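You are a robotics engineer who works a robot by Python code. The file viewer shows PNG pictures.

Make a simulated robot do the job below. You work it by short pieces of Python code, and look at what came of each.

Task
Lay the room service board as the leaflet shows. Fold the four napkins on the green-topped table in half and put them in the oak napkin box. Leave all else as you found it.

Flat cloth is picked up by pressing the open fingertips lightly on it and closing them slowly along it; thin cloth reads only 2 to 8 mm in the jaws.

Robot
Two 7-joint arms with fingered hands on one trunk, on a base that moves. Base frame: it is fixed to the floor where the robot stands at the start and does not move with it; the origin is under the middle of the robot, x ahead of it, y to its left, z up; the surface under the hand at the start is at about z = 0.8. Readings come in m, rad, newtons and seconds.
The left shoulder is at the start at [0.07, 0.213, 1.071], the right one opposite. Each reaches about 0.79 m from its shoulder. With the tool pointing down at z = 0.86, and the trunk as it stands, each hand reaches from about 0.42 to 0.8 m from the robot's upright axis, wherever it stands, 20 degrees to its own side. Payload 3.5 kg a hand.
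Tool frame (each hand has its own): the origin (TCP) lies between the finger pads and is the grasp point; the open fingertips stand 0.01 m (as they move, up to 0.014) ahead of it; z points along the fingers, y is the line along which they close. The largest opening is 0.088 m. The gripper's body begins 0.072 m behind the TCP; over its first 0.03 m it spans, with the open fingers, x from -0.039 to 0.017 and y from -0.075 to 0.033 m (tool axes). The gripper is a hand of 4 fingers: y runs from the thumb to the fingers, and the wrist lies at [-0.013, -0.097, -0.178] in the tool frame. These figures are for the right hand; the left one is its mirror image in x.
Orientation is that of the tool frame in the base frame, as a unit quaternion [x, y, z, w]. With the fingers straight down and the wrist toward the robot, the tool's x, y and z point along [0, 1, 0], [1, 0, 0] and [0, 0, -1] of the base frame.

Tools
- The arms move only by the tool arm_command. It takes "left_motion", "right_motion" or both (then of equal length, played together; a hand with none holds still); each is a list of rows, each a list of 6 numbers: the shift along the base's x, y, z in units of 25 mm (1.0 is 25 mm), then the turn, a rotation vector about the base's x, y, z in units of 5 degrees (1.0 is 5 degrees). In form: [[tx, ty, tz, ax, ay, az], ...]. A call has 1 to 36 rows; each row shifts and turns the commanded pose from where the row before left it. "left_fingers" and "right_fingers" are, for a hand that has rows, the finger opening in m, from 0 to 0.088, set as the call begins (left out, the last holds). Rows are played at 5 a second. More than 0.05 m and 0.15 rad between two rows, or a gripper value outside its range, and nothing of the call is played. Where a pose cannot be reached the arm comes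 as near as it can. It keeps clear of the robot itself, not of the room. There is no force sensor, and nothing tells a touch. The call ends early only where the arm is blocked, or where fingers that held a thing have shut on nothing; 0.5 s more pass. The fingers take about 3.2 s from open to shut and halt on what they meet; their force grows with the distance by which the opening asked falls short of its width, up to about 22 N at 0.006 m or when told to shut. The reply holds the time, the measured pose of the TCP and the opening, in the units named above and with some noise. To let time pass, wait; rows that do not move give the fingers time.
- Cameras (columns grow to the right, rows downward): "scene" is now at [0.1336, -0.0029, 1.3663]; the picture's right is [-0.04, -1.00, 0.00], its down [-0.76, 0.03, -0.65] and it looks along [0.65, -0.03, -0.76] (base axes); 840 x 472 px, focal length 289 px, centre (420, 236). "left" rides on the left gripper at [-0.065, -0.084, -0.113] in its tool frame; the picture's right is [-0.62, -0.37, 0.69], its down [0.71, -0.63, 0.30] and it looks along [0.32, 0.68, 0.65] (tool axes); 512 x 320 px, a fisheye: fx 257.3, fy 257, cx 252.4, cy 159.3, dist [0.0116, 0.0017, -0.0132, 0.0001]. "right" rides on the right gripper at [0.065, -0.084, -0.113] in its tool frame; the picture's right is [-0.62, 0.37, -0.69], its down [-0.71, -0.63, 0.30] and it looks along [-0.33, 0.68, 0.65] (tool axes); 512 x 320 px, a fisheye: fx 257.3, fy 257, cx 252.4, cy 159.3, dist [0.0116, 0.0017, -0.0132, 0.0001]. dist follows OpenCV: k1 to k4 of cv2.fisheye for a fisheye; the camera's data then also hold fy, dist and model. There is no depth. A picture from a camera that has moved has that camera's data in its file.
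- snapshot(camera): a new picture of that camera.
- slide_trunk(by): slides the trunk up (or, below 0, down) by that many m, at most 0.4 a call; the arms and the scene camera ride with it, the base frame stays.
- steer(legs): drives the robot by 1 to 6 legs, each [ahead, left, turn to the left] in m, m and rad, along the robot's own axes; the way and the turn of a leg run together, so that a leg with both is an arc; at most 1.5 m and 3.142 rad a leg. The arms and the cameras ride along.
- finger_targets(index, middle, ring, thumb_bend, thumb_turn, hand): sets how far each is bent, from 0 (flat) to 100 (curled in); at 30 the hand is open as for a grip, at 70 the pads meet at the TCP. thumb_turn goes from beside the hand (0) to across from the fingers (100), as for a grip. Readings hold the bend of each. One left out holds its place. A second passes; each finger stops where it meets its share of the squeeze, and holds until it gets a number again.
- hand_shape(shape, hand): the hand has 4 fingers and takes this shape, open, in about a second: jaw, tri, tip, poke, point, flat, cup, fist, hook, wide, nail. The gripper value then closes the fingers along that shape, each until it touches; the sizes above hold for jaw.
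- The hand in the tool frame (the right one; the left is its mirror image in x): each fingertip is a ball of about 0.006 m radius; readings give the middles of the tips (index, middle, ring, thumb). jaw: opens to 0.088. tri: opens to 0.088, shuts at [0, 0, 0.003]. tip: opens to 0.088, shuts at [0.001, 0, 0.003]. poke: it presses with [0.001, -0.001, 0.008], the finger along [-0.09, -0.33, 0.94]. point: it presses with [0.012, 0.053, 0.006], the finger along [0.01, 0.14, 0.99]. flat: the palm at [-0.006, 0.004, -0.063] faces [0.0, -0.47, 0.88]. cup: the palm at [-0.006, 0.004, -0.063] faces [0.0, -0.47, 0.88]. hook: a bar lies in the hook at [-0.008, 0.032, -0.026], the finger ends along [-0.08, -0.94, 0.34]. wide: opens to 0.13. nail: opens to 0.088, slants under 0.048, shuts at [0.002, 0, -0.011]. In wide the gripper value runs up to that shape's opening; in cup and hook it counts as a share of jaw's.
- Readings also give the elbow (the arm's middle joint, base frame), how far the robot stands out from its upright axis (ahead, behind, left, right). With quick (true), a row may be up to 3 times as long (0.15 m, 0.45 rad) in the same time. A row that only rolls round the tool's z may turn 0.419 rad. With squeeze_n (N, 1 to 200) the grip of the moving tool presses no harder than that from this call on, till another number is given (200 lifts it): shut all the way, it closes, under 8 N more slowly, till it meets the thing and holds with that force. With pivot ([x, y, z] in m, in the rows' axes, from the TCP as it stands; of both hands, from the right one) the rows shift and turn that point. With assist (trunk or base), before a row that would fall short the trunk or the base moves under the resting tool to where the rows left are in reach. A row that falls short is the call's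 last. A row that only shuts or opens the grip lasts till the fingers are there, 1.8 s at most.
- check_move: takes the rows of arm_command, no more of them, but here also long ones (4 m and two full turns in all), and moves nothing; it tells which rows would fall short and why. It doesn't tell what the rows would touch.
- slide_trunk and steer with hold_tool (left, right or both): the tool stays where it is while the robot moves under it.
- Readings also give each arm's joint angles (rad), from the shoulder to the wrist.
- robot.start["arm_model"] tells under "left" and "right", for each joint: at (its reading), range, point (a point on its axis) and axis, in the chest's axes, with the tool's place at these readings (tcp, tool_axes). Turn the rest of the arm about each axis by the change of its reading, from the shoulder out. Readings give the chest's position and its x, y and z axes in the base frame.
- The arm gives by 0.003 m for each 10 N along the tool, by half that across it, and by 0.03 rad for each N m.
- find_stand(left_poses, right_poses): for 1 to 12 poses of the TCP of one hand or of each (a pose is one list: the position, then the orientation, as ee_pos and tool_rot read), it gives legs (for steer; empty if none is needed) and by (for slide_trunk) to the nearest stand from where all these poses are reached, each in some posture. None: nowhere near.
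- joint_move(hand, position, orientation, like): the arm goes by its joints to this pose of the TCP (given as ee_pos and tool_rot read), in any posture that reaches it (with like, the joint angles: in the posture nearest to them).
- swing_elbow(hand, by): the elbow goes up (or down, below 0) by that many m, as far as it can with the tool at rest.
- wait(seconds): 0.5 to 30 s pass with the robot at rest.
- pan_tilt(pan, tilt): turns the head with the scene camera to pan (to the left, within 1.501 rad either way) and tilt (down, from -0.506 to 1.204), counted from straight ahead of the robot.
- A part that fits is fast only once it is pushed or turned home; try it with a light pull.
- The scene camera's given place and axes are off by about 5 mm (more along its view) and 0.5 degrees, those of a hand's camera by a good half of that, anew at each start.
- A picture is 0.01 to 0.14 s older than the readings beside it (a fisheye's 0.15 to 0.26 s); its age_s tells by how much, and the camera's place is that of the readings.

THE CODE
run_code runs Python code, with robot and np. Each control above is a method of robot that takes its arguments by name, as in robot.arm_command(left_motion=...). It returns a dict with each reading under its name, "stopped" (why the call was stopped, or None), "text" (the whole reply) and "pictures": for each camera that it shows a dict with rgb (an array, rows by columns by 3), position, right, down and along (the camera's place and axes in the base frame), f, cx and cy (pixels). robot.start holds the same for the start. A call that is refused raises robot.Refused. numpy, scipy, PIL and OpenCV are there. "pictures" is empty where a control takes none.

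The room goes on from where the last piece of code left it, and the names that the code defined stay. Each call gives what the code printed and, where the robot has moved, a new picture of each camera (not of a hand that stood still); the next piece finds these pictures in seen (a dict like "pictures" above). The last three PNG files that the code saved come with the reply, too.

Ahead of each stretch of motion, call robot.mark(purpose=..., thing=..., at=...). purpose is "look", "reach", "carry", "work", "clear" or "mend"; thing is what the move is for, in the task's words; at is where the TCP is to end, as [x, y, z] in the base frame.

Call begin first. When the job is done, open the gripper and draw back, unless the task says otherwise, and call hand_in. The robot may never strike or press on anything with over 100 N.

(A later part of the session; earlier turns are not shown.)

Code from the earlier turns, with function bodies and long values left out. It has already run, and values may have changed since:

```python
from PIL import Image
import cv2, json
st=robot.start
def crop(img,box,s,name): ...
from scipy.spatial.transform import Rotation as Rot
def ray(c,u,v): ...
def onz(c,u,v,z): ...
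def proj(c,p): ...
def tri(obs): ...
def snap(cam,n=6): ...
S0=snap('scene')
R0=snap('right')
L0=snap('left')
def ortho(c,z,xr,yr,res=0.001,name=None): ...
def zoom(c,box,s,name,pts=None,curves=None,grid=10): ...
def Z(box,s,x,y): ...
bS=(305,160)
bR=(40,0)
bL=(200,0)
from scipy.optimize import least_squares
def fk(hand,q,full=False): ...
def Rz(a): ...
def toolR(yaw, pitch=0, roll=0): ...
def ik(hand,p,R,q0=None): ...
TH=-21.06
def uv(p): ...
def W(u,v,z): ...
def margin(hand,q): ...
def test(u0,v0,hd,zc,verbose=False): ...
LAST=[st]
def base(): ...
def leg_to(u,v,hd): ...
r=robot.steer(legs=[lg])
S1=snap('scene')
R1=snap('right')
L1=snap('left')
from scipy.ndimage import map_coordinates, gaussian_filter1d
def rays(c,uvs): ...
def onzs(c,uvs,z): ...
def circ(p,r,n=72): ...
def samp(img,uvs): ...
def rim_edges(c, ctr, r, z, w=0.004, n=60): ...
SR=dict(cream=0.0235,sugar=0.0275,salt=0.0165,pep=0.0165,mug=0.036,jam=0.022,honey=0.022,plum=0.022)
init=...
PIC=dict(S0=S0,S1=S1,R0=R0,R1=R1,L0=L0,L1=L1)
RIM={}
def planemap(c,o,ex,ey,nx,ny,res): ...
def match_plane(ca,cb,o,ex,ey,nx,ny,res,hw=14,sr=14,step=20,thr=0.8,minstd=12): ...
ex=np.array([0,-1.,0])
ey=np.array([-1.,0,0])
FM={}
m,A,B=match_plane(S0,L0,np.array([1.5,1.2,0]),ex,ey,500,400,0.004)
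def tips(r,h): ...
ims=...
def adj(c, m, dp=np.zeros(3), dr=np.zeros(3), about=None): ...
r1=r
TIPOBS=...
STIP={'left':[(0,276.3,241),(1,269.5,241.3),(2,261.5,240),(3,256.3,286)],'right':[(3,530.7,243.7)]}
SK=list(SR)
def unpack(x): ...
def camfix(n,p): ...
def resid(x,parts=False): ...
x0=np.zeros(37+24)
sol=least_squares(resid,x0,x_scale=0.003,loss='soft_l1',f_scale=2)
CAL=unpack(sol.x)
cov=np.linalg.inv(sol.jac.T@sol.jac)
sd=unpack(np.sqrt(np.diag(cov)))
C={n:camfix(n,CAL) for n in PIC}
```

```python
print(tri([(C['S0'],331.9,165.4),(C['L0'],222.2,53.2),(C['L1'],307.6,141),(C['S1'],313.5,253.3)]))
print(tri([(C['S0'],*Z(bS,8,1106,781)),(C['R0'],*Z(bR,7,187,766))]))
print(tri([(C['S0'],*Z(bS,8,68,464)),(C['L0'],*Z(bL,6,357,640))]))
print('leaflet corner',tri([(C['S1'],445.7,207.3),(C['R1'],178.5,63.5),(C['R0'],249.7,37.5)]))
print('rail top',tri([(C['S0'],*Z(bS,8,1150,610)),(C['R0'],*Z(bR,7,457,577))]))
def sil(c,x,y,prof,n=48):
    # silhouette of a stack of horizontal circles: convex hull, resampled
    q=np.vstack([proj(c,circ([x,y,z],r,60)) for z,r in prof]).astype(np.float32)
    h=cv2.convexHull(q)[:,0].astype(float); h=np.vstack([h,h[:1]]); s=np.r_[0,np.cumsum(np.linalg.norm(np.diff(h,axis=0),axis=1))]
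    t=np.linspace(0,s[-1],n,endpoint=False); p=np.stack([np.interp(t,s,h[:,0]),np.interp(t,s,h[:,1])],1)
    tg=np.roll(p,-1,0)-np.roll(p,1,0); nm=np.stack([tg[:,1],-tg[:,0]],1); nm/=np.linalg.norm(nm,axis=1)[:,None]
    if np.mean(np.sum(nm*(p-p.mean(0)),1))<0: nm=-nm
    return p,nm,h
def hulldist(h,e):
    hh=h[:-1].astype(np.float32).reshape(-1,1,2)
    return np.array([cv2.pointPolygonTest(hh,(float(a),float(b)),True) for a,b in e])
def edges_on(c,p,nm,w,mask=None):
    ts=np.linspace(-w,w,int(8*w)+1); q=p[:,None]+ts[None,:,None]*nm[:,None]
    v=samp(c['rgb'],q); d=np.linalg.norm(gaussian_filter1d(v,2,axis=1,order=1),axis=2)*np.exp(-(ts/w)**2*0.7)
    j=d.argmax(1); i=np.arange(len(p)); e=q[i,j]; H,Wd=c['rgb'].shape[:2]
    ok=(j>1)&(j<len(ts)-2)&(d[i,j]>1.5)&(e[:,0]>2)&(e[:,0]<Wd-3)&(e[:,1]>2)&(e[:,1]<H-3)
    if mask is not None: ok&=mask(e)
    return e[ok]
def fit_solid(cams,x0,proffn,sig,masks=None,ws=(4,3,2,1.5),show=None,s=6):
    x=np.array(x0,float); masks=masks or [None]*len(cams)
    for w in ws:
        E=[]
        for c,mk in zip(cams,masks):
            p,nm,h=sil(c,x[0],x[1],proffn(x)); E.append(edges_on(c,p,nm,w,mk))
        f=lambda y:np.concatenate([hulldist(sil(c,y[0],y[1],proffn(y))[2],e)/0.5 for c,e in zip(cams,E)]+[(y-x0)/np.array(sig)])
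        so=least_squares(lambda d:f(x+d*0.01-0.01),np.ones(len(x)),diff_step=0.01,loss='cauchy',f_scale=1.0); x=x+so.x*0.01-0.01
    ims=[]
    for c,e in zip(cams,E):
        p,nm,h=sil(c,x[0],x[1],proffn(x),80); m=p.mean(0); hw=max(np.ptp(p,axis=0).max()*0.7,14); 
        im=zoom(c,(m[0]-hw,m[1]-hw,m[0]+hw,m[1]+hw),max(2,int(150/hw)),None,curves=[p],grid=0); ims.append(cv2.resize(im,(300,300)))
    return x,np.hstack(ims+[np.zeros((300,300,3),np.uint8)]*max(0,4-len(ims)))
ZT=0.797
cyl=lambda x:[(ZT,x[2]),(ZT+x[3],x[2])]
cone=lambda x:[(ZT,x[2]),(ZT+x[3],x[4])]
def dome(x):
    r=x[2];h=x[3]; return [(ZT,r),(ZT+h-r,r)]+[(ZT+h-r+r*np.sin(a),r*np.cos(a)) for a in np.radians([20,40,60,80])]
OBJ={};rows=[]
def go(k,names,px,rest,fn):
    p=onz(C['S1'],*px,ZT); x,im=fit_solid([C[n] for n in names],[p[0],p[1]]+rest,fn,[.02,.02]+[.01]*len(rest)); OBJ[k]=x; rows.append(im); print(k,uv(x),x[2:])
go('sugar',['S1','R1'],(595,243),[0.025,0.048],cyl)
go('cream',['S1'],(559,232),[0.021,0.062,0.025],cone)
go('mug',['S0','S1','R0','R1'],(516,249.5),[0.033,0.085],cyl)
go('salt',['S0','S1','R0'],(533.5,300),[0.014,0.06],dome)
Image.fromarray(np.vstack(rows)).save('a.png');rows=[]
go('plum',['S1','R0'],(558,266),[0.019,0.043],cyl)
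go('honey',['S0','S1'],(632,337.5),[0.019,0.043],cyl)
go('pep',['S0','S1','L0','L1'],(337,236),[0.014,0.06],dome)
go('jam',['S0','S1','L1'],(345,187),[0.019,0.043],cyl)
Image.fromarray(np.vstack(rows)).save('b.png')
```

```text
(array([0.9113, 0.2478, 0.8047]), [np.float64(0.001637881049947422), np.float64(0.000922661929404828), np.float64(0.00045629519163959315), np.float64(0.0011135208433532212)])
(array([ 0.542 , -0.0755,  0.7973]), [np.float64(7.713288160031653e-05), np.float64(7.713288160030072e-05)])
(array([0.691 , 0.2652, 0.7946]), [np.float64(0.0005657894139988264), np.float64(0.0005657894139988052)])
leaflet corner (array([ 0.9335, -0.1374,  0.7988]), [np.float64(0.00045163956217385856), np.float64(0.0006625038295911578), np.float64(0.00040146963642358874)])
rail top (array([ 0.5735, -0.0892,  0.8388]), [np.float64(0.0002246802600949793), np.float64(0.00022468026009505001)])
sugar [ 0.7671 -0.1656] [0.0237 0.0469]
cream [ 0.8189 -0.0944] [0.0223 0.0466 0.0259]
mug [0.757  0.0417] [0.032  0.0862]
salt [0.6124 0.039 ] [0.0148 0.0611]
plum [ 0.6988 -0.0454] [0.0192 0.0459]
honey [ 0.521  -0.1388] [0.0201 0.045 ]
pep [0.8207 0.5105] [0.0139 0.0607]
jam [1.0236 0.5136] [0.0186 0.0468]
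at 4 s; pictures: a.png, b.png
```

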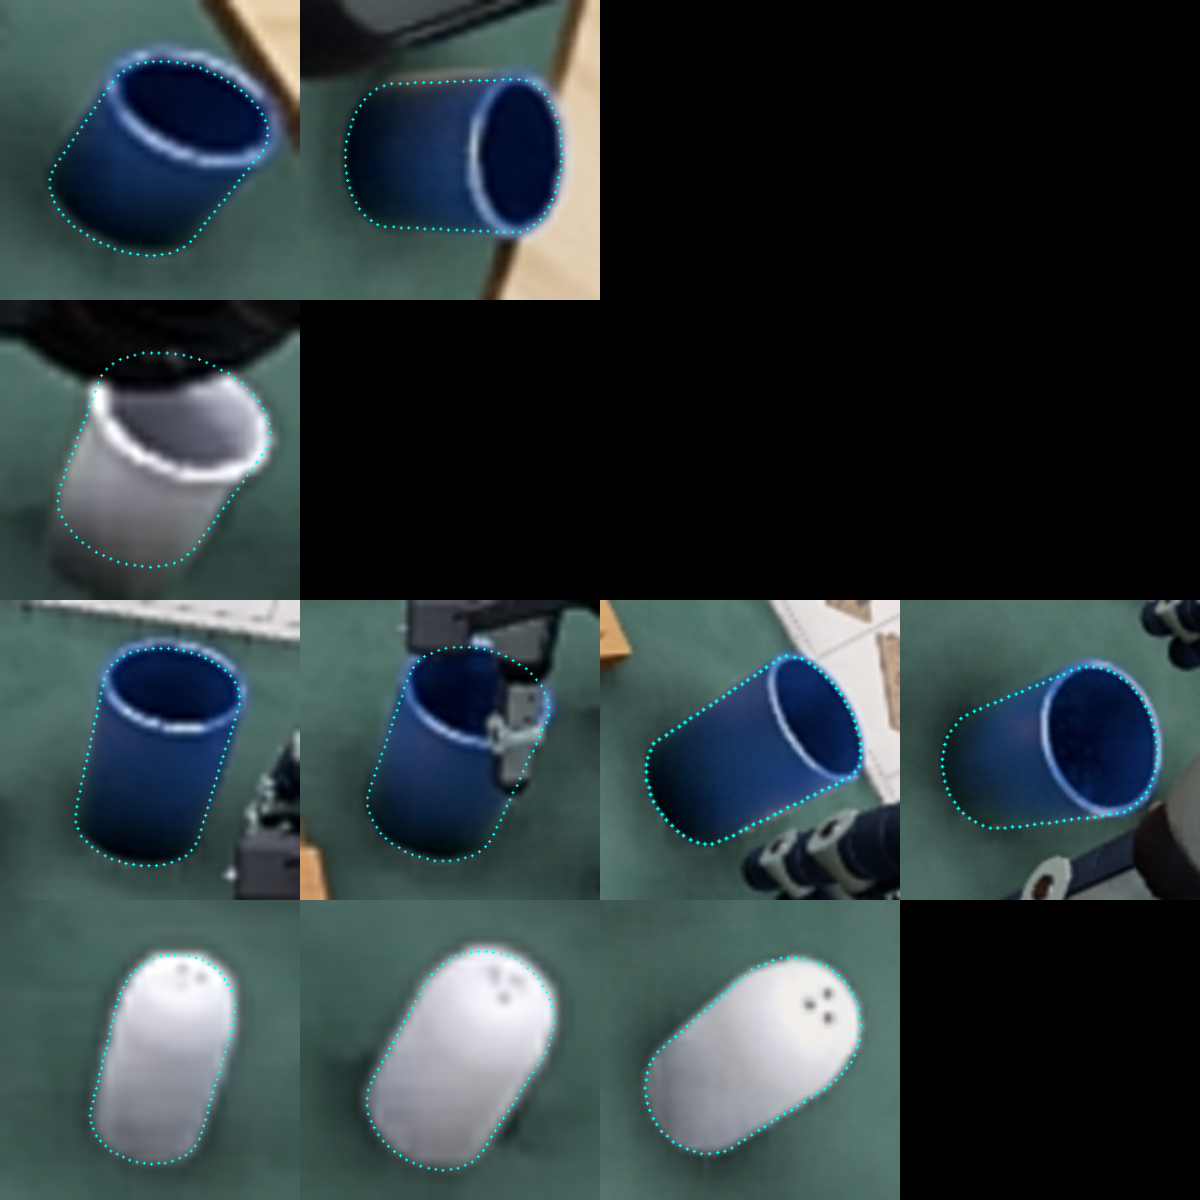

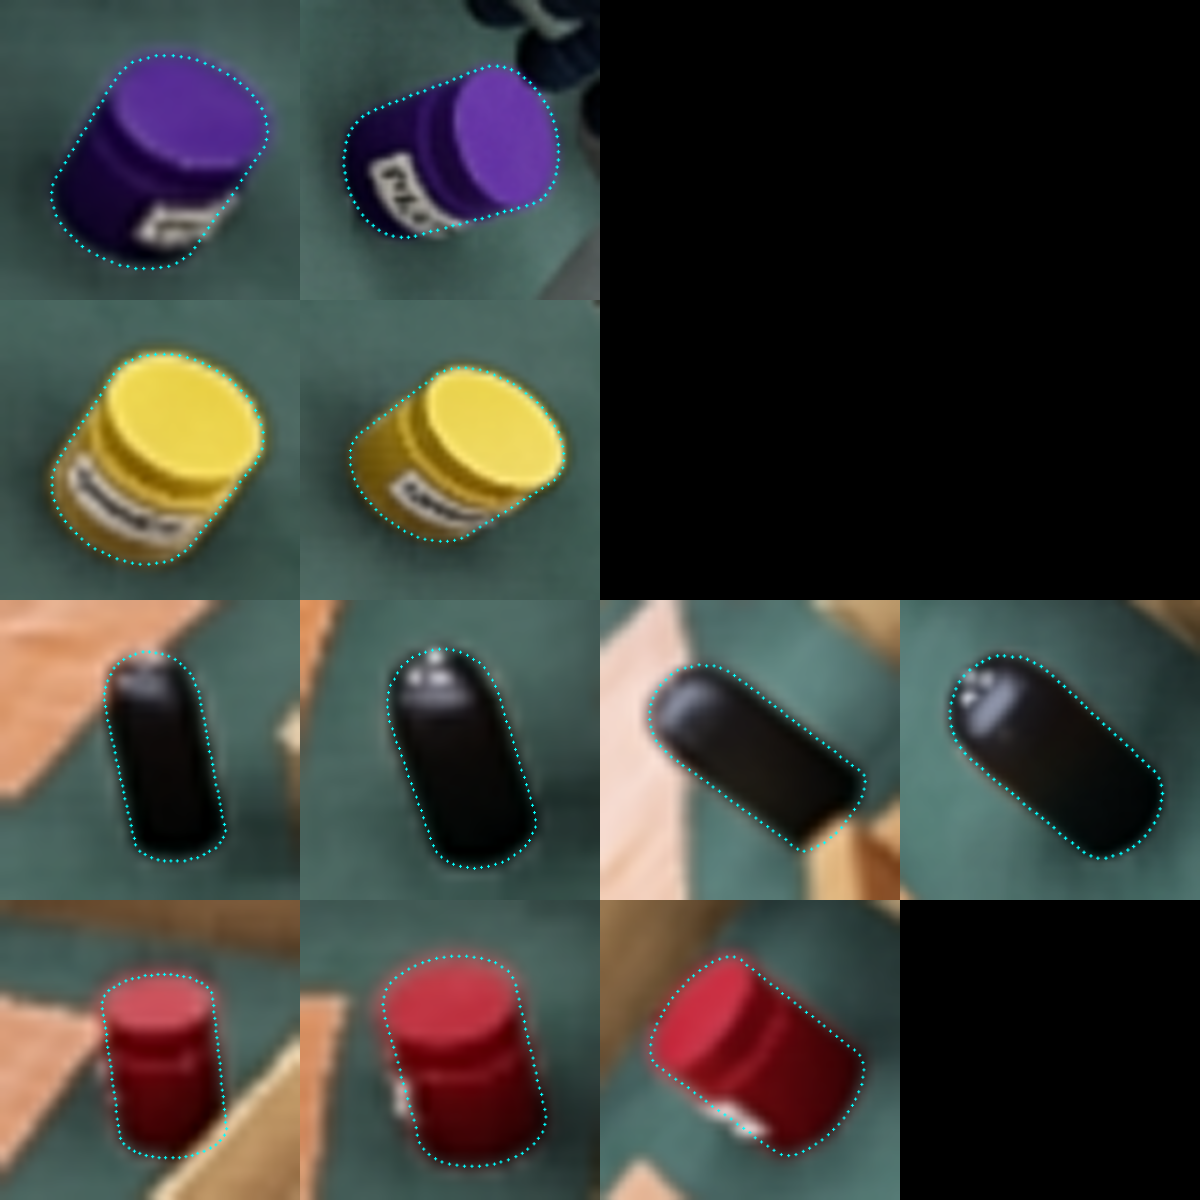

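```python
def ring_pts(c,ctr,r,w,n=60,thr=25):
    g=c['rgb'].astype(float).mean(2); a=np.linspace(0,2*np.pi,n,endpoint=False); rs=np.linspace(r-w,r+w,41)
    Pw=np.stack([ctr[0]+np.outer(np.cos(a),rs),ctr[1]+np.outer(np.sin(a),rs),np.full((n,41),ctr[2])],-1)
    q=proj(c,Pw.reshape(-1,3)).reshape(n,41,2); v=gaussian_filter1d(samp(g,q),1.5,axis=1); j=v.argmax(1); i=np.arange(n)
    ok=(j>3)&(j<37)&(v[i,j]-np.maximum(v[:,0],v[:,-1])>thr)
    return q[i,j][ok]
def fit_ring(cams,x0,sig=(.02,.02,.02,.01),ws=(0.008,0.006,0.005),thr=15):
    x=np.array(x0,float)
    for w in ws:
        E=[ring_pts(c,x[:3],x[3],w,thr=thr) for c in cams]
        def f(y):
            o=[]
            for c,e in zip(cams,E):
                if len(e): Q=onzs(c,e,y[2]); o.append((np.hypot(Q[:,0]-y[0],Q[:,1]-y[1])-y[3])/np.linalg.norm(Q-c['position'],axis=1)*270/0.4)
            return np.concatenate(o+[(y-x0)/np.array(sig)])
        x=least_squares(f,x,loss='cauchy',x_scale=0.001).x
    return x,E
x,E=fit_ring([C['S1'],C['R1']],np.r_[OBJ['sugar'][:2],ZT+0.048,0.024]); print('sugar',uv(x),x[2:],[len(e) for e in E]); xs=x
x,E=fit_ring([C[n] for n in ['S0','S1','R0','R1']],np.r_[OBJ['mug'][:2],ZT+0.087,0.031]); print('mug',uv(x),x[2:],[len(e) for e in E]); xm=x
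pc=onz(C['S1'],558.3,233.2,ZT); print(uv(pc))
for h in [0.055,0.06,0.065]: print(h,uv(onz(C['S1'],565,220.5,ZT+h)))
print('lid knob',tri([(C['S1'],597.7,271.3),(C['S0'],556.5,235.5)]), 'lid disc',tri([(C['S1'],595.5,275.5),(C['S0'],554.5,240.3)]))
ims=[zoom(S1,(545,205,620,295),8,None,curves=[proj(C['S1'],circ(np.r_[pc[:2],ZT],0.022,40)),proj(C['S1'],circ(np.r_[pc[:2],ZT+0.06],0.024,40)),proj(C['S1'],circ(np.r_[xs[:2],ZT],0.0255,40)),proj(C['S1'],circ(xs[:3],xs[3],40))]),
zoom(S0,(535,225,575,255),16,None)]
Image.fromarray(ims[0]).save('a.png');Image.fromarray(np.hstack([ims[1],zoom(S1,(575,261,615,291),16,None)])).save('b.png')
s=CAL['sock']
zoom(L1,(375,10,512,170),7,'c.png',curves=[proj(C['L1'],circ([s[k][0],s[k][1],CAL['zb']-0.008],s[k][2],50)) for k in ['mug','cream','sugar']])
```

```text
sugar [ 0.7695 -0.1681] [0.8432 0.0251] [57, 32]
mug [0.7588 0.0414] [0.8838 0.0321] [43, 34, 35, 60]
[ 0.8091 -0.0892]
0.055 [ 0.8044 -0.0848]
0.06 [ 0.7998 -0.0811]
0.065 [ 0.7952 -0.0775]
lid knob (array([ 0.5798, -0.3578,  0.8198]), [np.float64(0.00047743065008811327), np.float64(0.0004774306500882052)]) lid disc (array([ 0.5775, -0.3577,  0.8044]), [np.float64(0.00012082895862571485), np.float64(0.00012082895862567547)])
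at 4 s; pictures: a.png, b.png, c.png
```

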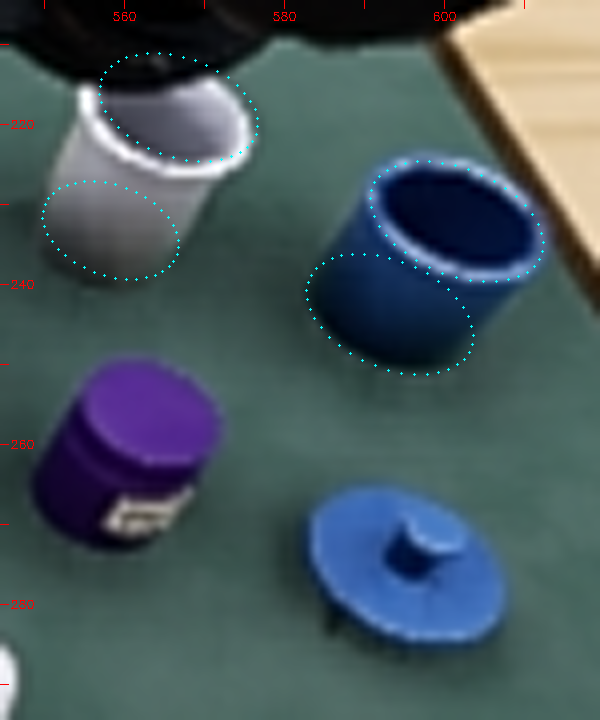

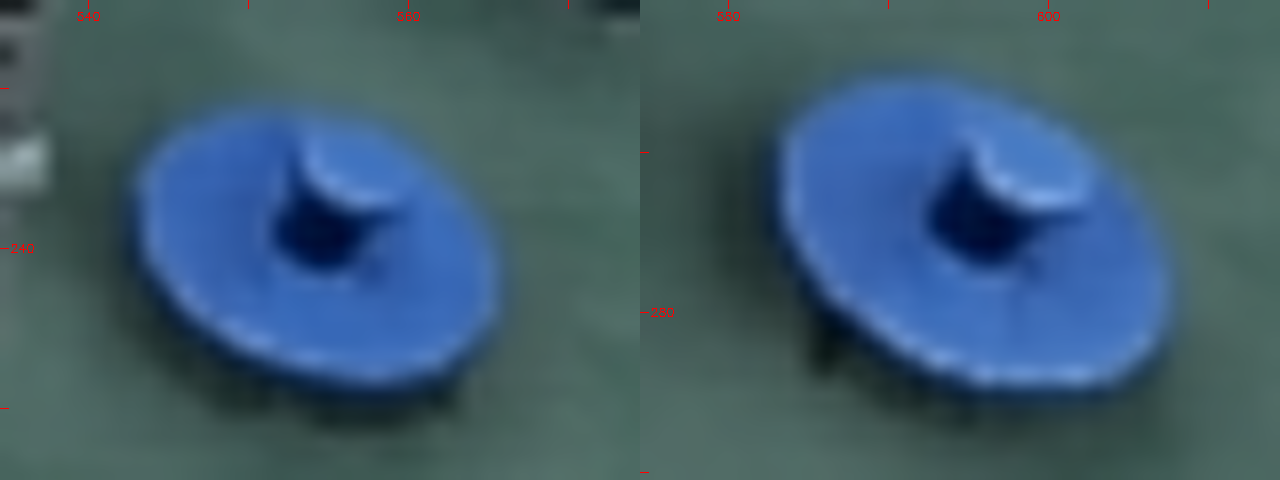

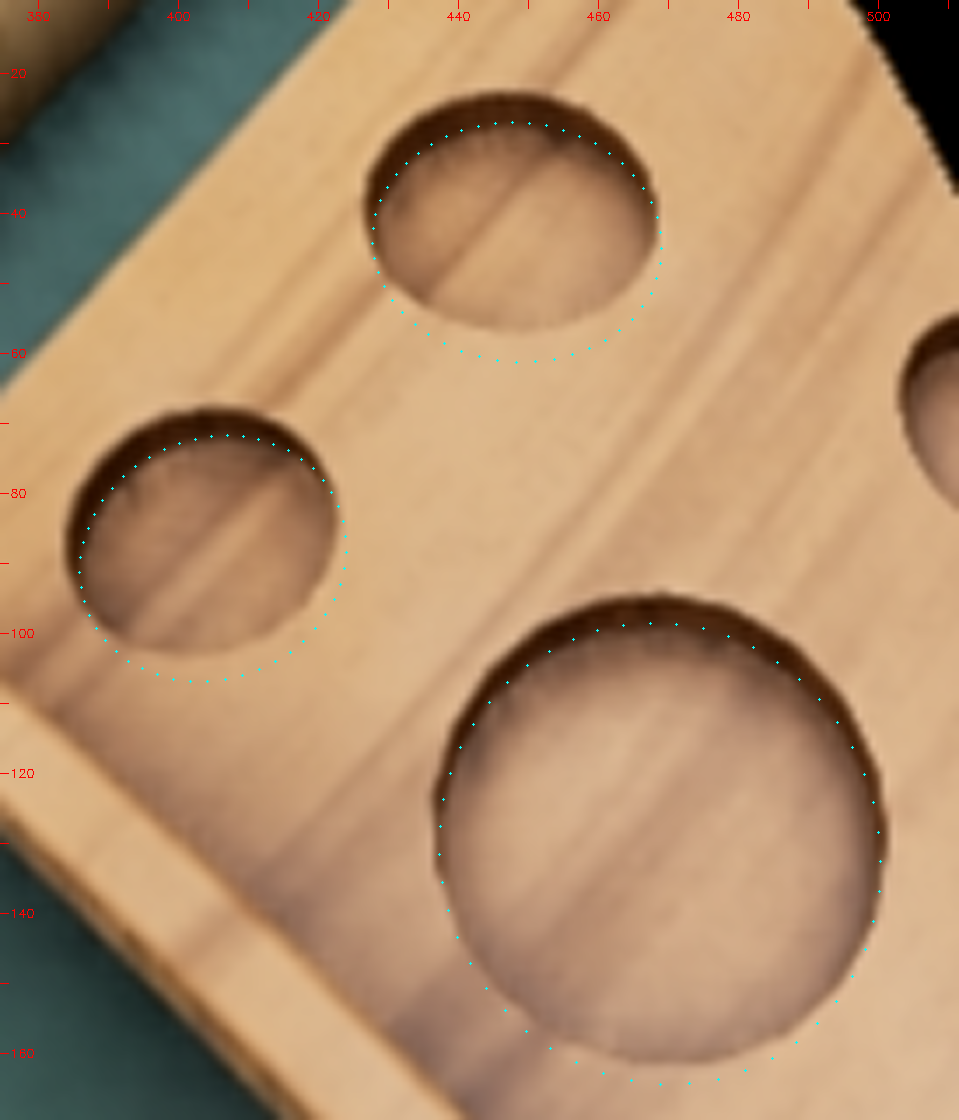

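```python
from scipy.spatial.transform import Slerp
ZT=0.7965; ZB=CAL['zb']; ZF=ZB-0.008
OFF={'right':CAL['aright'][:3].copy(),'left':CAL['aleft'][:3].copy()}
def TR(yaw,pitch=0,roll=0): return toolR(TH+yaw,pitch,roll)
def pose(h,r=None):
    r=r or LAST[0]; return np.array(r[h+'_ee_pos']),Rot.from_quat(r[h+'_tool_rot']).as_matrix()
def dense(p0,R0,wps,rad=0.04):
    # polyline with rounded corners; wps: (pos,R or None)
    Ps=[np.array(p0)]+[np.array(w[0],float) for w in wps]; Rs=[R0]+[w[1] for w in wps]
    pts=[Ps[0]]; key=[0]
    for i in range(1,len(Ps)):
        if i<len(Ps)-1:
            a=Ps[i-1]-Ps[i];b=Ps[i+1]-Ps[i];la=np.linalg.norm(a);lb=np.linalg.norm(b)
            rr=wps[i-1][2] if len(wps[i-1])>2 else rad
            A=Ps[i]+a/max(la,1e-9)*min(rr,la*(0.5 if i>1 else 0.7));B=Ps[i]+b/max(lb,1e-9)*min(rr,lb*(0.5 if i<len(Ps)-2 else 0.7))
            pts+=list(np.linspace(pts[-1],A,20)[1:])
            for j,t in enumerate(np.linspace(0,1,21)[1:]):
                pts.append((1-t)**2*A+2*t*(1-t)*Ps[i]+t*t*B)
                if j==9: key.append(len(pts)-1)
        else:
            pts+=list(np.linspace(pts[-1],Ps[i],20)[1:]); key.append(len(pts)-1)
    pts=np.array(pts); s=np.r_[0,np.cumsum(np.linalg.norm(np.diff(pts,axis=0),axis=1)+1e-7)]
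    ks=[(s[k],R) for k,R in zip(key,Rs) if R is not None]
    if ks[-1][0]<s[-1]: ks.append((s[-1],ks[-1][1]))
    rot=Slerp([k[0] for k in ks],Rot.from_matrix([k[1] for k in ks]))(s)
    return pts,rot
def timed(pts,rot,step=0.035,astep=0.12,n=None,ramp=2.5):
    c=np.maximum(np.linalg.norm(np.diff(pts,axis=0),axis=1)/step,(rot[1:]*rot[:-1].inv()).magnitude()/astep)+1e-7
    s=np.r_[0,np.cumsum(c)]
    if n is None: n=max(2,int(np.ceil(s[-1]+ramp-0.6)))
    k=np.arange(n)+0.5; v=np.minimum(1,np.minimum(k,n-k)/ramp); t=np.clip(np.r_[0,np.cumsum(v)]/v.sum()*s[-1],0,s[-1])
    return np.stack([np.interp(t,s,pts[:,i]) for i in range(3)],1),Slerp(s,rot)(t)
def torows(Pp,Rr):
    return np.hstack([np.diff(Pp,axis=0)/0.025,np.degrees((Rr[1:]*Rr[:-1].inv()).as_rotvec())/5]).tolist()
def plan(h,wps,start=None,rad=0.04,**kw):
    p0,R0=start or pose(h)
    w=[(np.array(x[0])-OFF[h],)+tuple(x[1:]) for x in wps]
    return torows(*timed(*dense(p0,R0,w,rad),**kw))
def yawof(R): return np.degrees(np.arctan2(R[1,1],R[0,1]))-TH
def report(r,hs=('left','right')):
    print('t',r['t'],'stopped',r['stopped'])
    for h in hs:
        p,R=pose(h,r); q=p+OFF[h]; print(h,'uvz',np.r_[uv(q),q[2]],'yaw %.1f'%yawof(R),'tilt %.1f'%np.degrees(np.arccos(-R[2,2])),'gap',r[h+'_finger_gap'],'q',r[h+'_joint angles'])
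def cmd(**kw):
    r=robot.arm_command(**kw); LAST[0]=r; report(r,[h for h in ('left','right') if h+'_motion' in kw])
    if r['stopped']: print(r['text'])
    return r
def move(h,wps,fingers=None,squeeze=None,extra=0,**kw):
    rows=plan(h,wps,**kw)+[[0]*6]*extra; a={h+'_motion':rows}
    if fingers is not None: a[h+'_fingers']=fingers
    if squeeze is not None: a['squeeze_n']=squeeze
    return cmd(**a)
def mark(purpose,thing,at): robot.mark(purpose=purpose,thing=thing,at=[round(float(v),4) for v in at])
def look(cam,n=4,arm=True):
    c=snap(cam,n); c['cam']=cam; c['r']=LAST[0]
    if cam=='scene': return adj(c,CAL['scene'])
    return adj(c,CAL[cam],OFF[cam],CAL['a'+cam][3:]*arm,LAST[0][cam+'_ee_pos'])
wps=[(W(0.775,-0.055,0.955),None),(W(0.803,-0.085,0.89),TR(15))]
rows=plan('right',wps); print(len(rows)); print(robot.check_move(right_motion=rows)['text'])
mark('reach','white creamer',W(0.803,-0.085,0.838))
LAST[0]=robot.hand_shape(shape='tri',hand='right')
r=move('right',wps,fingers=0.075)
print(r['right_fingertips'],r['right_bend'])
Ra=look('right');Sa=look('scene')
zoom(Ra,(100,60,400,320),4,'a.png')
```

```text
9
every row is in reach
right fingertips at the last pose, as now bent (base frame): [[0.767, -0.371, 0.887], [0.766, -0.385, 0.886], [0.765, -0.399, 0.889], [0.668, -0.365, 0.888]]
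t 7.9 stopped None
right uvz [ 0.8024 -0.0854  0.8909] yaw 15.1 tilt 0.2 gap 0.0749 q [2.182, 0.665, 0.171, 1.227, 0.04, -0.422, -0.888]
[[0.007, 0.0438, 0.0029], [-0.0065, 0.0436, 0.0027], [-0.0215, -0.0056, -0.0462], [0.0007, -0.0442, 0.002]] [36.0, 36.0, 95.0, 37.0, 98.0]
at 8 s; pictures: scene, right, a.png
```

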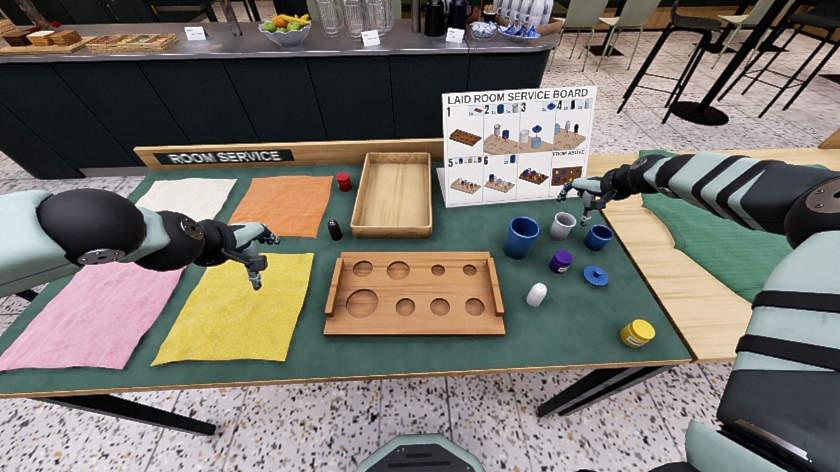

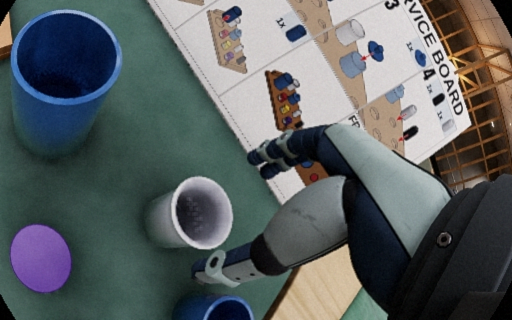

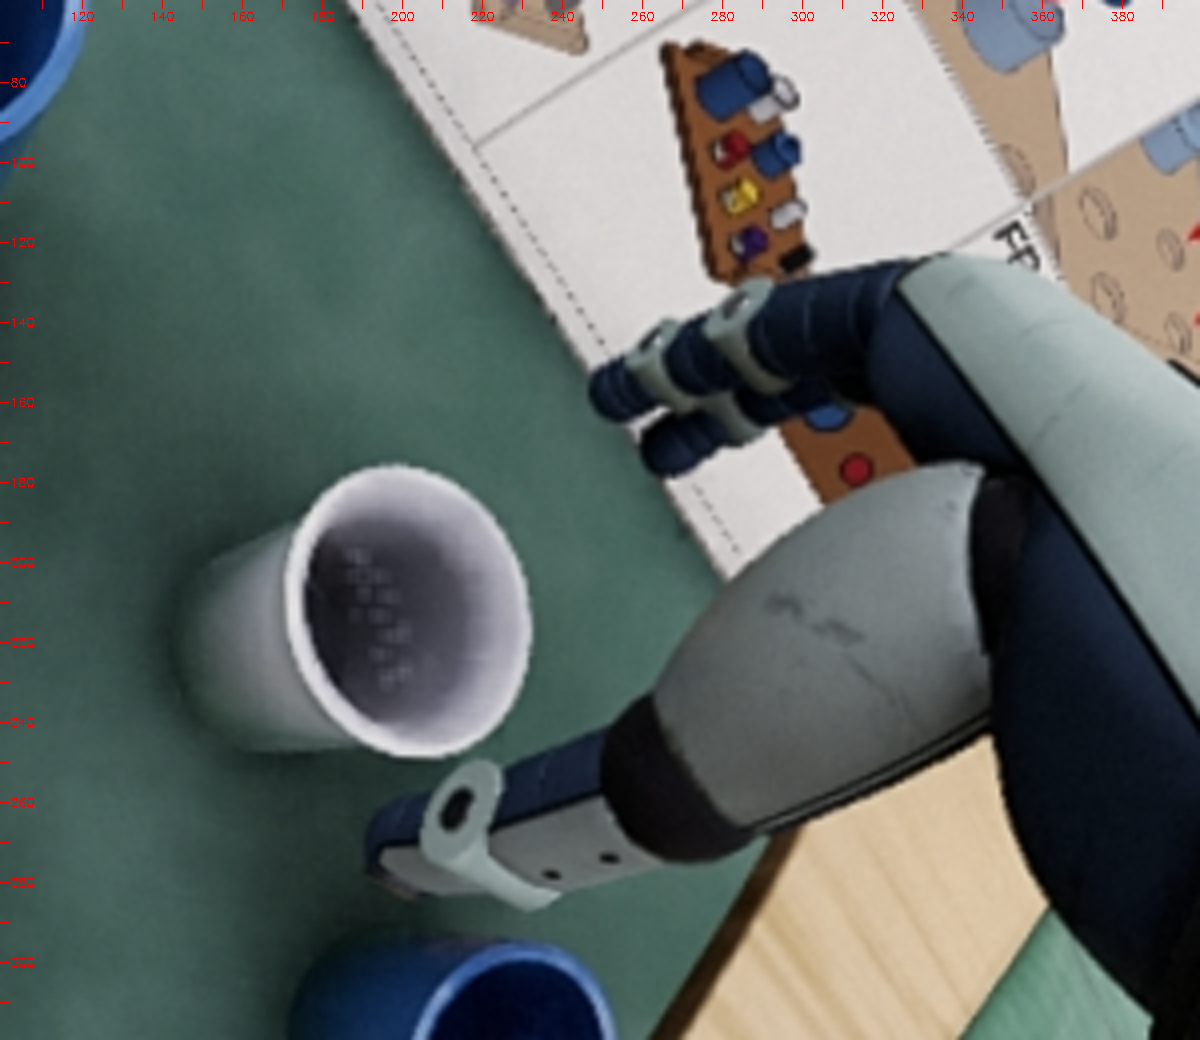

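```python
def ring_outer(c,ctr,r,w,n=60,sign=-1):
    g=c['rgb'].astype(float).mean(2); a=np.linspace(0,2*np.pi,n,endpoint=False); rs=np.linspace(r-w,r+w,41)
    Pw=np.stack([ctr[0]+np.outer(np.cos(a),rs),ctr[1]+np.outer(np.sin(a),rs),np.full((n,41),ctr[2])],-1)
    q=proj(c,Pw.reshape(-1,3)).reshape(n,41,2); v=sign*gaussian_filter1d(samp(g,q),2,axis=1,order=1); j=v.argmax(1); i=np.arange(n)
    return q[i,j][(j>2)&(j<38)&(v[i,j]>1)]
def fit_outer(cams,x0,sig=(.02,.02,.02,.01),ws=(0.008,0.005,0.003),sign=-1):
    x=np.array(x0,float)
    for w in ws:
        E=[ring_outer(c,x[:3],x[3],w,sign=sign) for c in cams]
        def f(y):
            o=[]
            for c,e in zip(cams,E):
                if len(e): Q=onzs(c,e,y[2]); o.append((np.hypot(Q[:,0]-y[0],Q[:,1]-y[1])-y[3])/np.linalg.norm(Q-c['position'],axis=1)*270/0.4)
            return np.concatenate(o+[(y-x0)/np.array(sig)])
        x=least_squares(f,x,loss='cauchy',x_scale=0.001).x
    return x,E
x,E=fit_outer([Ra,Sa],np.r_[W(0.803,-0.085,0.855),0.026]); print('cream rim',uv(x),x[2:],[len(e) for e in E]); xc=x
x2,E2=fit_outer([Ra],xc,sig=(.02,.02,.00001,.01)); print(uv(x2),x2[2:])
x3,E3=fit_outer([Ra],np.r_[xm[:3],0.0335],sig=(.02,.02,.00001,.01)); print('mug from hand',uv(x3),x3[2:],'was',uv(xm))
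x3,E3=fit_outer([Ra],np.r_[OBJ['plum'][:2],ZT+0.046,0.018],sig=(.02,.02,.00001,.01)); print('plum from hand',uv(x3),x3[2:],'was',uv(OBJ['plum']))
zoom(Ra,(0,0,300,320),3,'a.png',curves=[proj(Ra,circ(xc[:3],xc[3])),proj(Ra,circ([xc[0],xc[1],ZT],0.022)),proj(Ra,circ([xm[0],xm[1],ZT],0.0335)),proj(Ra,circ(xm[:3],0.0335)),proj(Ra,circ(xs[:3],0.026))])
zoom(Sa,(440,80,620,260),6,'b.png',curves=[proj(Sa,circ(xc[:3],xc[3],30)),proj(Sa,circ([xc[0],xc[1],ZT],0.022,30))])
```

```text
cream rim [ 0.8002 -0.0789] [0.8614 0.0247] [60, 60]
[ 0.8002 -0.0789] [0.8614 0.0247]
mug from hand [0.7589 0.042 ] [0.8838 0.0334] was [0.7588 0.0414]
plum from hand [ 0.6998 -0.0441] [0.8425 0.0186] was [ 0.6988 -0.0454]
at 8 s; pictures: a.png, b.png
```

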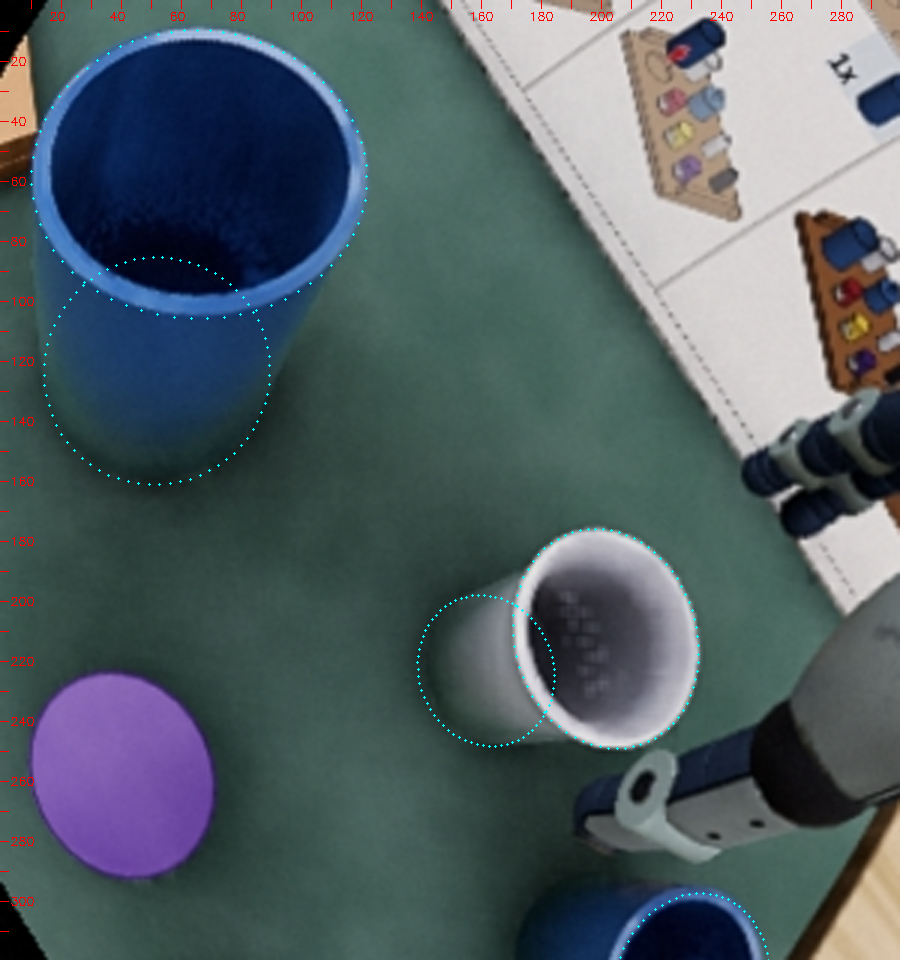

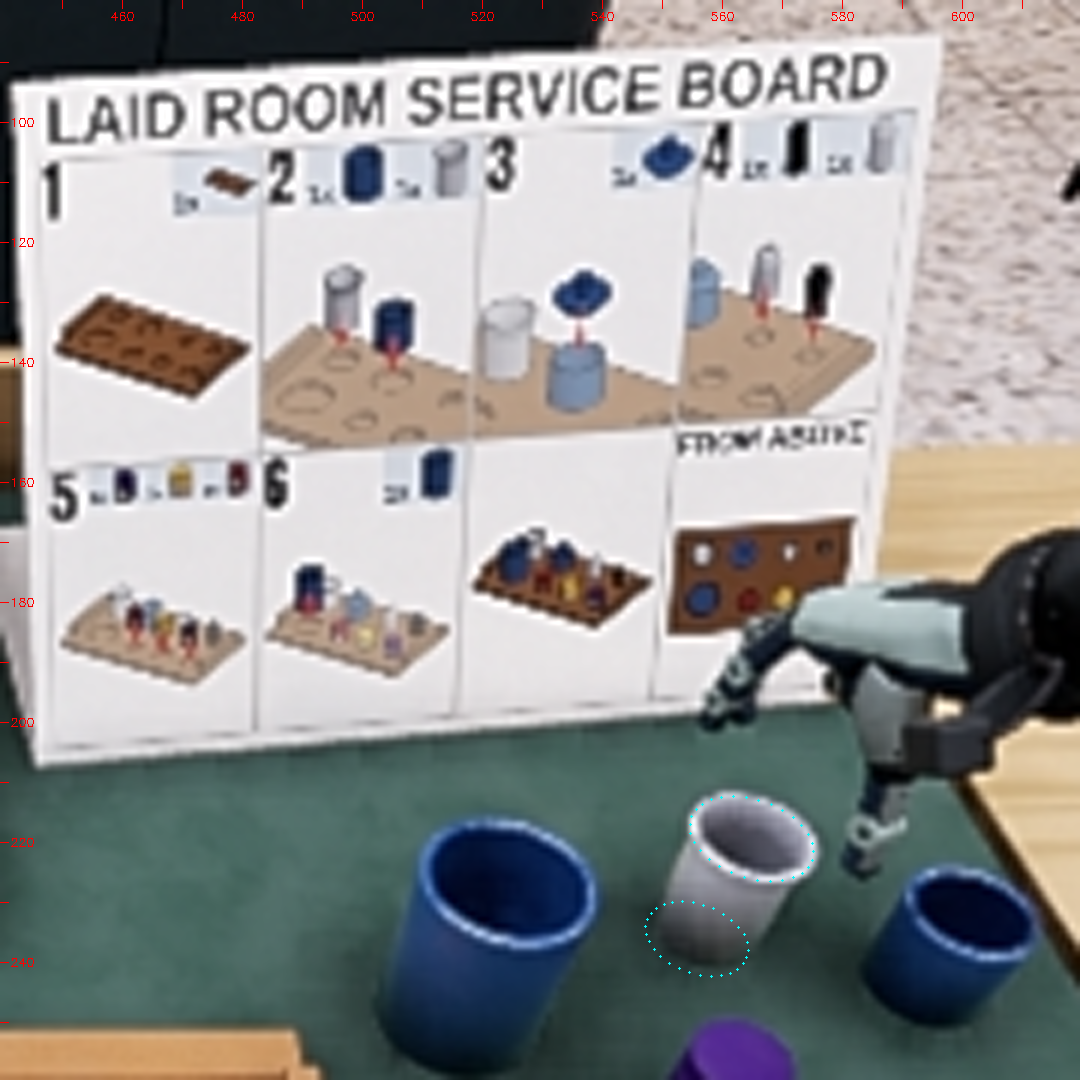

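```python
g=np.r_[xc[:2],0.843]
mark('reach','white creamer',g)
r=move('right',[(g+[0,0,0.03],None),(g,TR(15))],step=0.02,rad=0.015)
def grip(h,f,n=None,rows=1):
    a={h+'_motion':[[0]*6]*rows,h+'_fingers':f}
    if n: a['squeeze_n']=n
    r=cmd(**a); print(r[h+'_fingertips'],r[h+'_bend']); return r
r=grip('right',0.0,8)
Rb=look('right')
zoom(Rb,(100,80,360,320),4,'a.png',curves=[proj(Rb,circ(xc[:3],xc[3])),proj(Rb,circ([xc[0],xc[1],ZT],0.022))])
```

```text
t 9.1 stopped None
right uvz [ 0.7996 -0.0792  0.8432] yaw 15.2 tilt 0.3 gap 0.0749 q [2.066, 0.672, 0.195, 1.222, -0.016, -0.346, -0.887]
t 11.4 stopped None
right uvz [ 0.7996 -0.0791  0.8435] yaw 15.2 tilt 0.3 gap 0.037 q [2.066, 0.672, 0.195, 1.222, -0.016, -0.346, -0.887]
[[0.0069, 0.0252, 0.0039], [-0.0084, 0.0245, 0.0034], [-0.021, -0.0057, -0.0494], [0.0005, -0.0271, 0.0032]] [53.0, 53.0, 98.0, 52.0, 100.0]
at 11 s; pictures: scene, right, a.png
```

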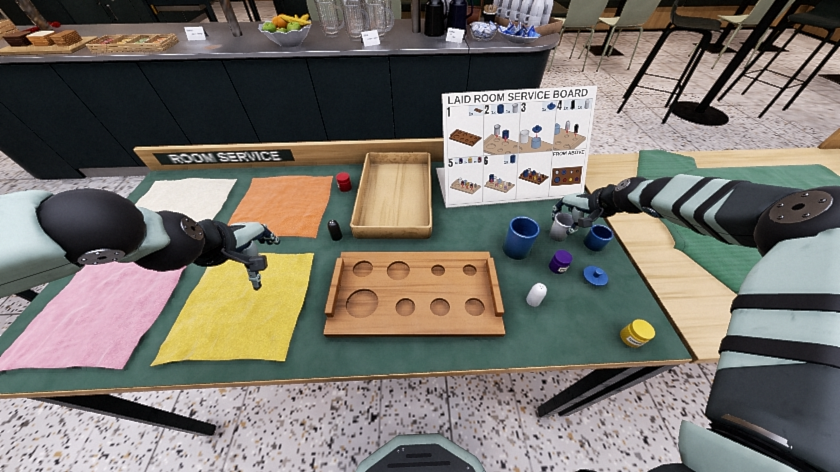

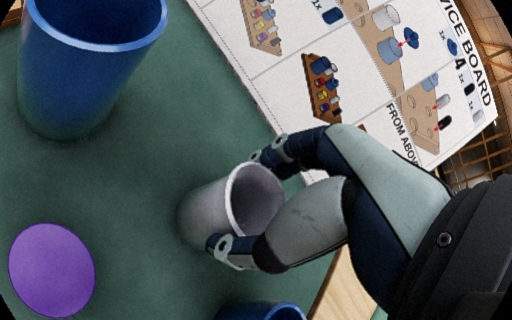

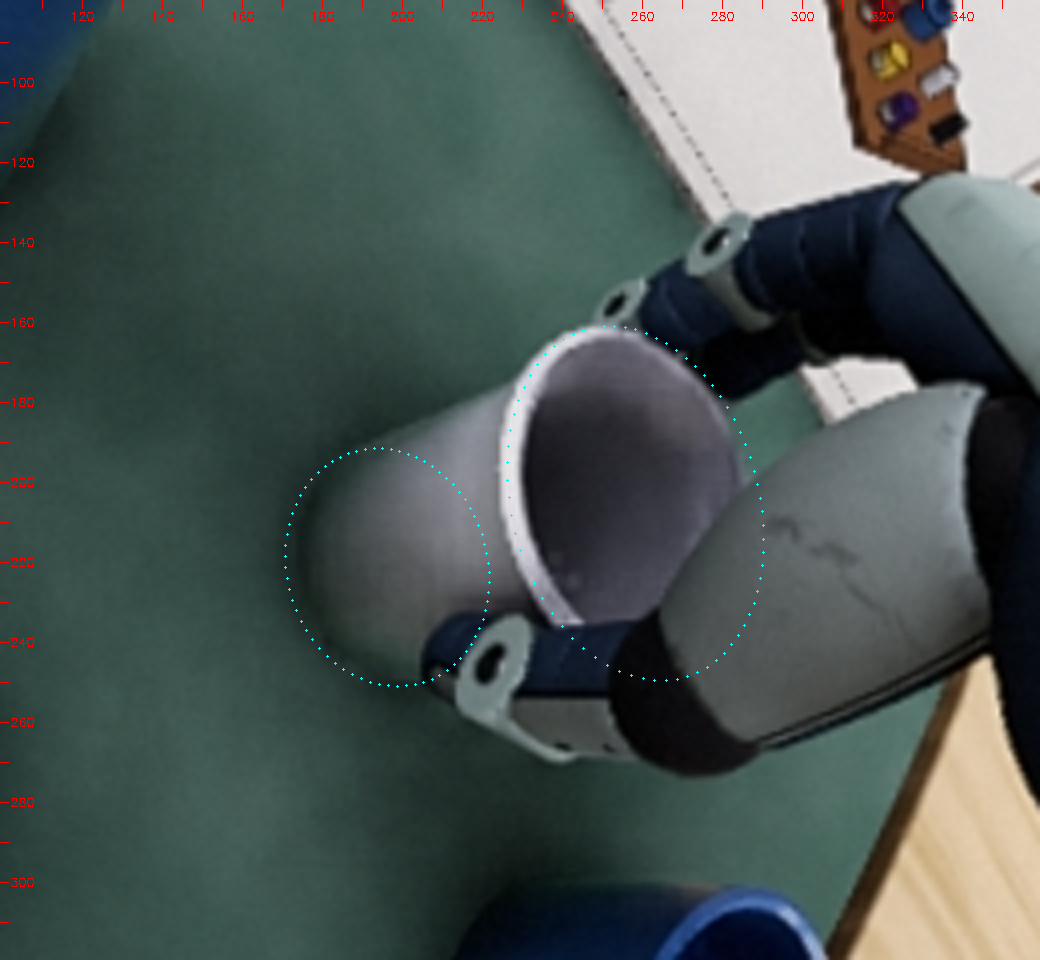

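```python
def gam(c,g=0.5):
    d=dict(c); d['rgb']=(255*(c['rgb']/255.)**g).astype(np.uint8); return d
Rb=look('right',10); Sb=look('scene',10)
a=zoom(gam(Rb),(160,140,310,280),7,None); b=zoom(gam(Rb),(160,140,310,280),7,None,curves=[proj(Rb,circ(xc[:3],xc[3])),proj(Rb,circ([xc[0],xc[1],ZT],0.02))])
Image.fromarray(np.hstack([a,b])).save('a.png')
a=zoom(Sa,(540,195,590,250),12,None,curves=[proj(Sa,circ(xc[:3],xc[3],30))]); b=zoom(Sb,(540,195,590,250),12,None,curves=[proj(Sb,circ(xc[:3],xc[3],30))])
Image.fromarray(np.hstack([a,b])).save('b.png')
```

```text
at 11 s; pictures: b.png
```

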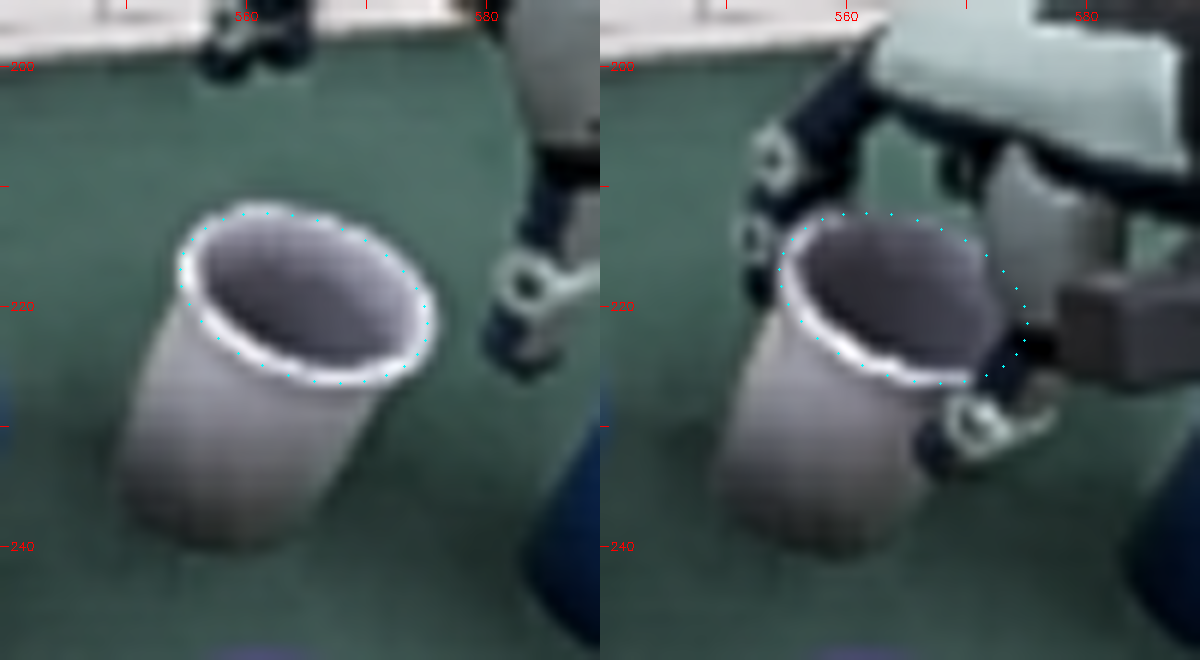

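```python
def tpose(h):
    p,R=pose(h); return p+OFF[h],R
p,R=tpose('right'); HELD=R.T@(np.r_[xc[:2],ZT]-p); print('bottom in tool',HELD)
def sockp(k,z): return np.r_[CAL['sock'][k][:2],z]
Rp=TR(45); tp=sockp('cream',ZB+0.012)-Rp@HELD
wps=[(p+[0,0,0.125],None,0.05),(W(0.74,0.10,0.965),None,0.08),(tp+[0,0,0.06],Rp,0.04),(tp,Rp)]
rows=plan('right',wps); print(len(rows)); ck=robot.check_move(right_motion=rows); print(ck['text'])
```

```text
bottom in tool [-0.0003  0.0007  0.047 ]
22
every row is in reach
right fingertips at the last pose, as now bent (base frame): [[0.83, 0.16, 0.867], [0.836, 0.147, 0.868], [0.812, 0.122, 0.921], [0.785, 0.133, 0.868]]
at 11 s; pictures: scene
```

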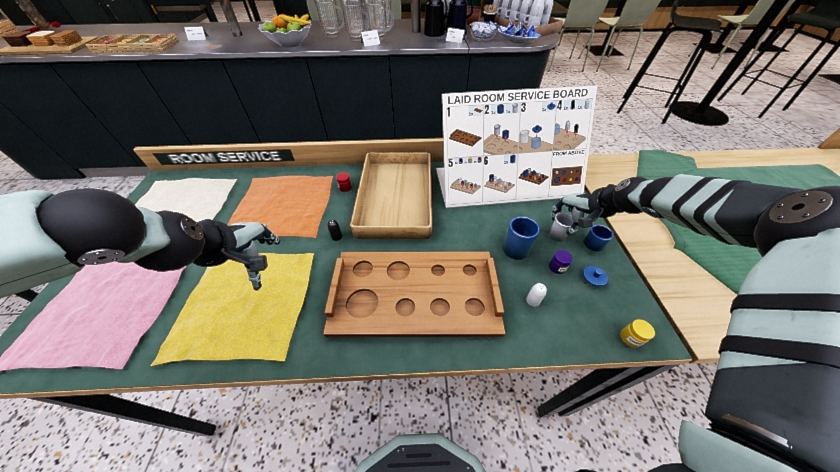

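```python
mark('carry','white creamer',sockp('cream',ZF)-Rp@HELD)
r=cmd(right_motion=rows); print(r['right_fingertips'])
Rc=look('right',6); Sc=look('scene',6)
def socks(c,z=None): return [proj(c,circ(sockp(k,ZB if z is None else z),CAL['sock'][k][2],40)) for k in SK]
p,R=tpose('right'); b=p+R@HELD
zoom(Rc,(0,0,400,320),3,'a.png',curves=socks(Rc)+[proj(Rc,circ(b+[0,0,0.065],0.0247))])
zoom(Sc,(320,200,520,340),6,'b.png',curves=socks(Sc)+[proj(Sc,circ(b+[0,0,0.065],0.0247,30))])
```

```text
t 17.1 stopped None
right uvz [0.7034 0.4276 0.8729] yaw 44.6 tilt 0.3 gap 0.038 q [2.157, -0.197, 0.674, 1.501, 0.23, -0.065, -0.468]
[[0.0066, 0.0249, 0.0029], [-0.0084, 0.0245, 0.0034], [-0.0221, -0.004, -0.0552], [-0.0008, -0.0264, 0.0021]]
at 17 s; pictures: scene, right, a.png, b.png
```

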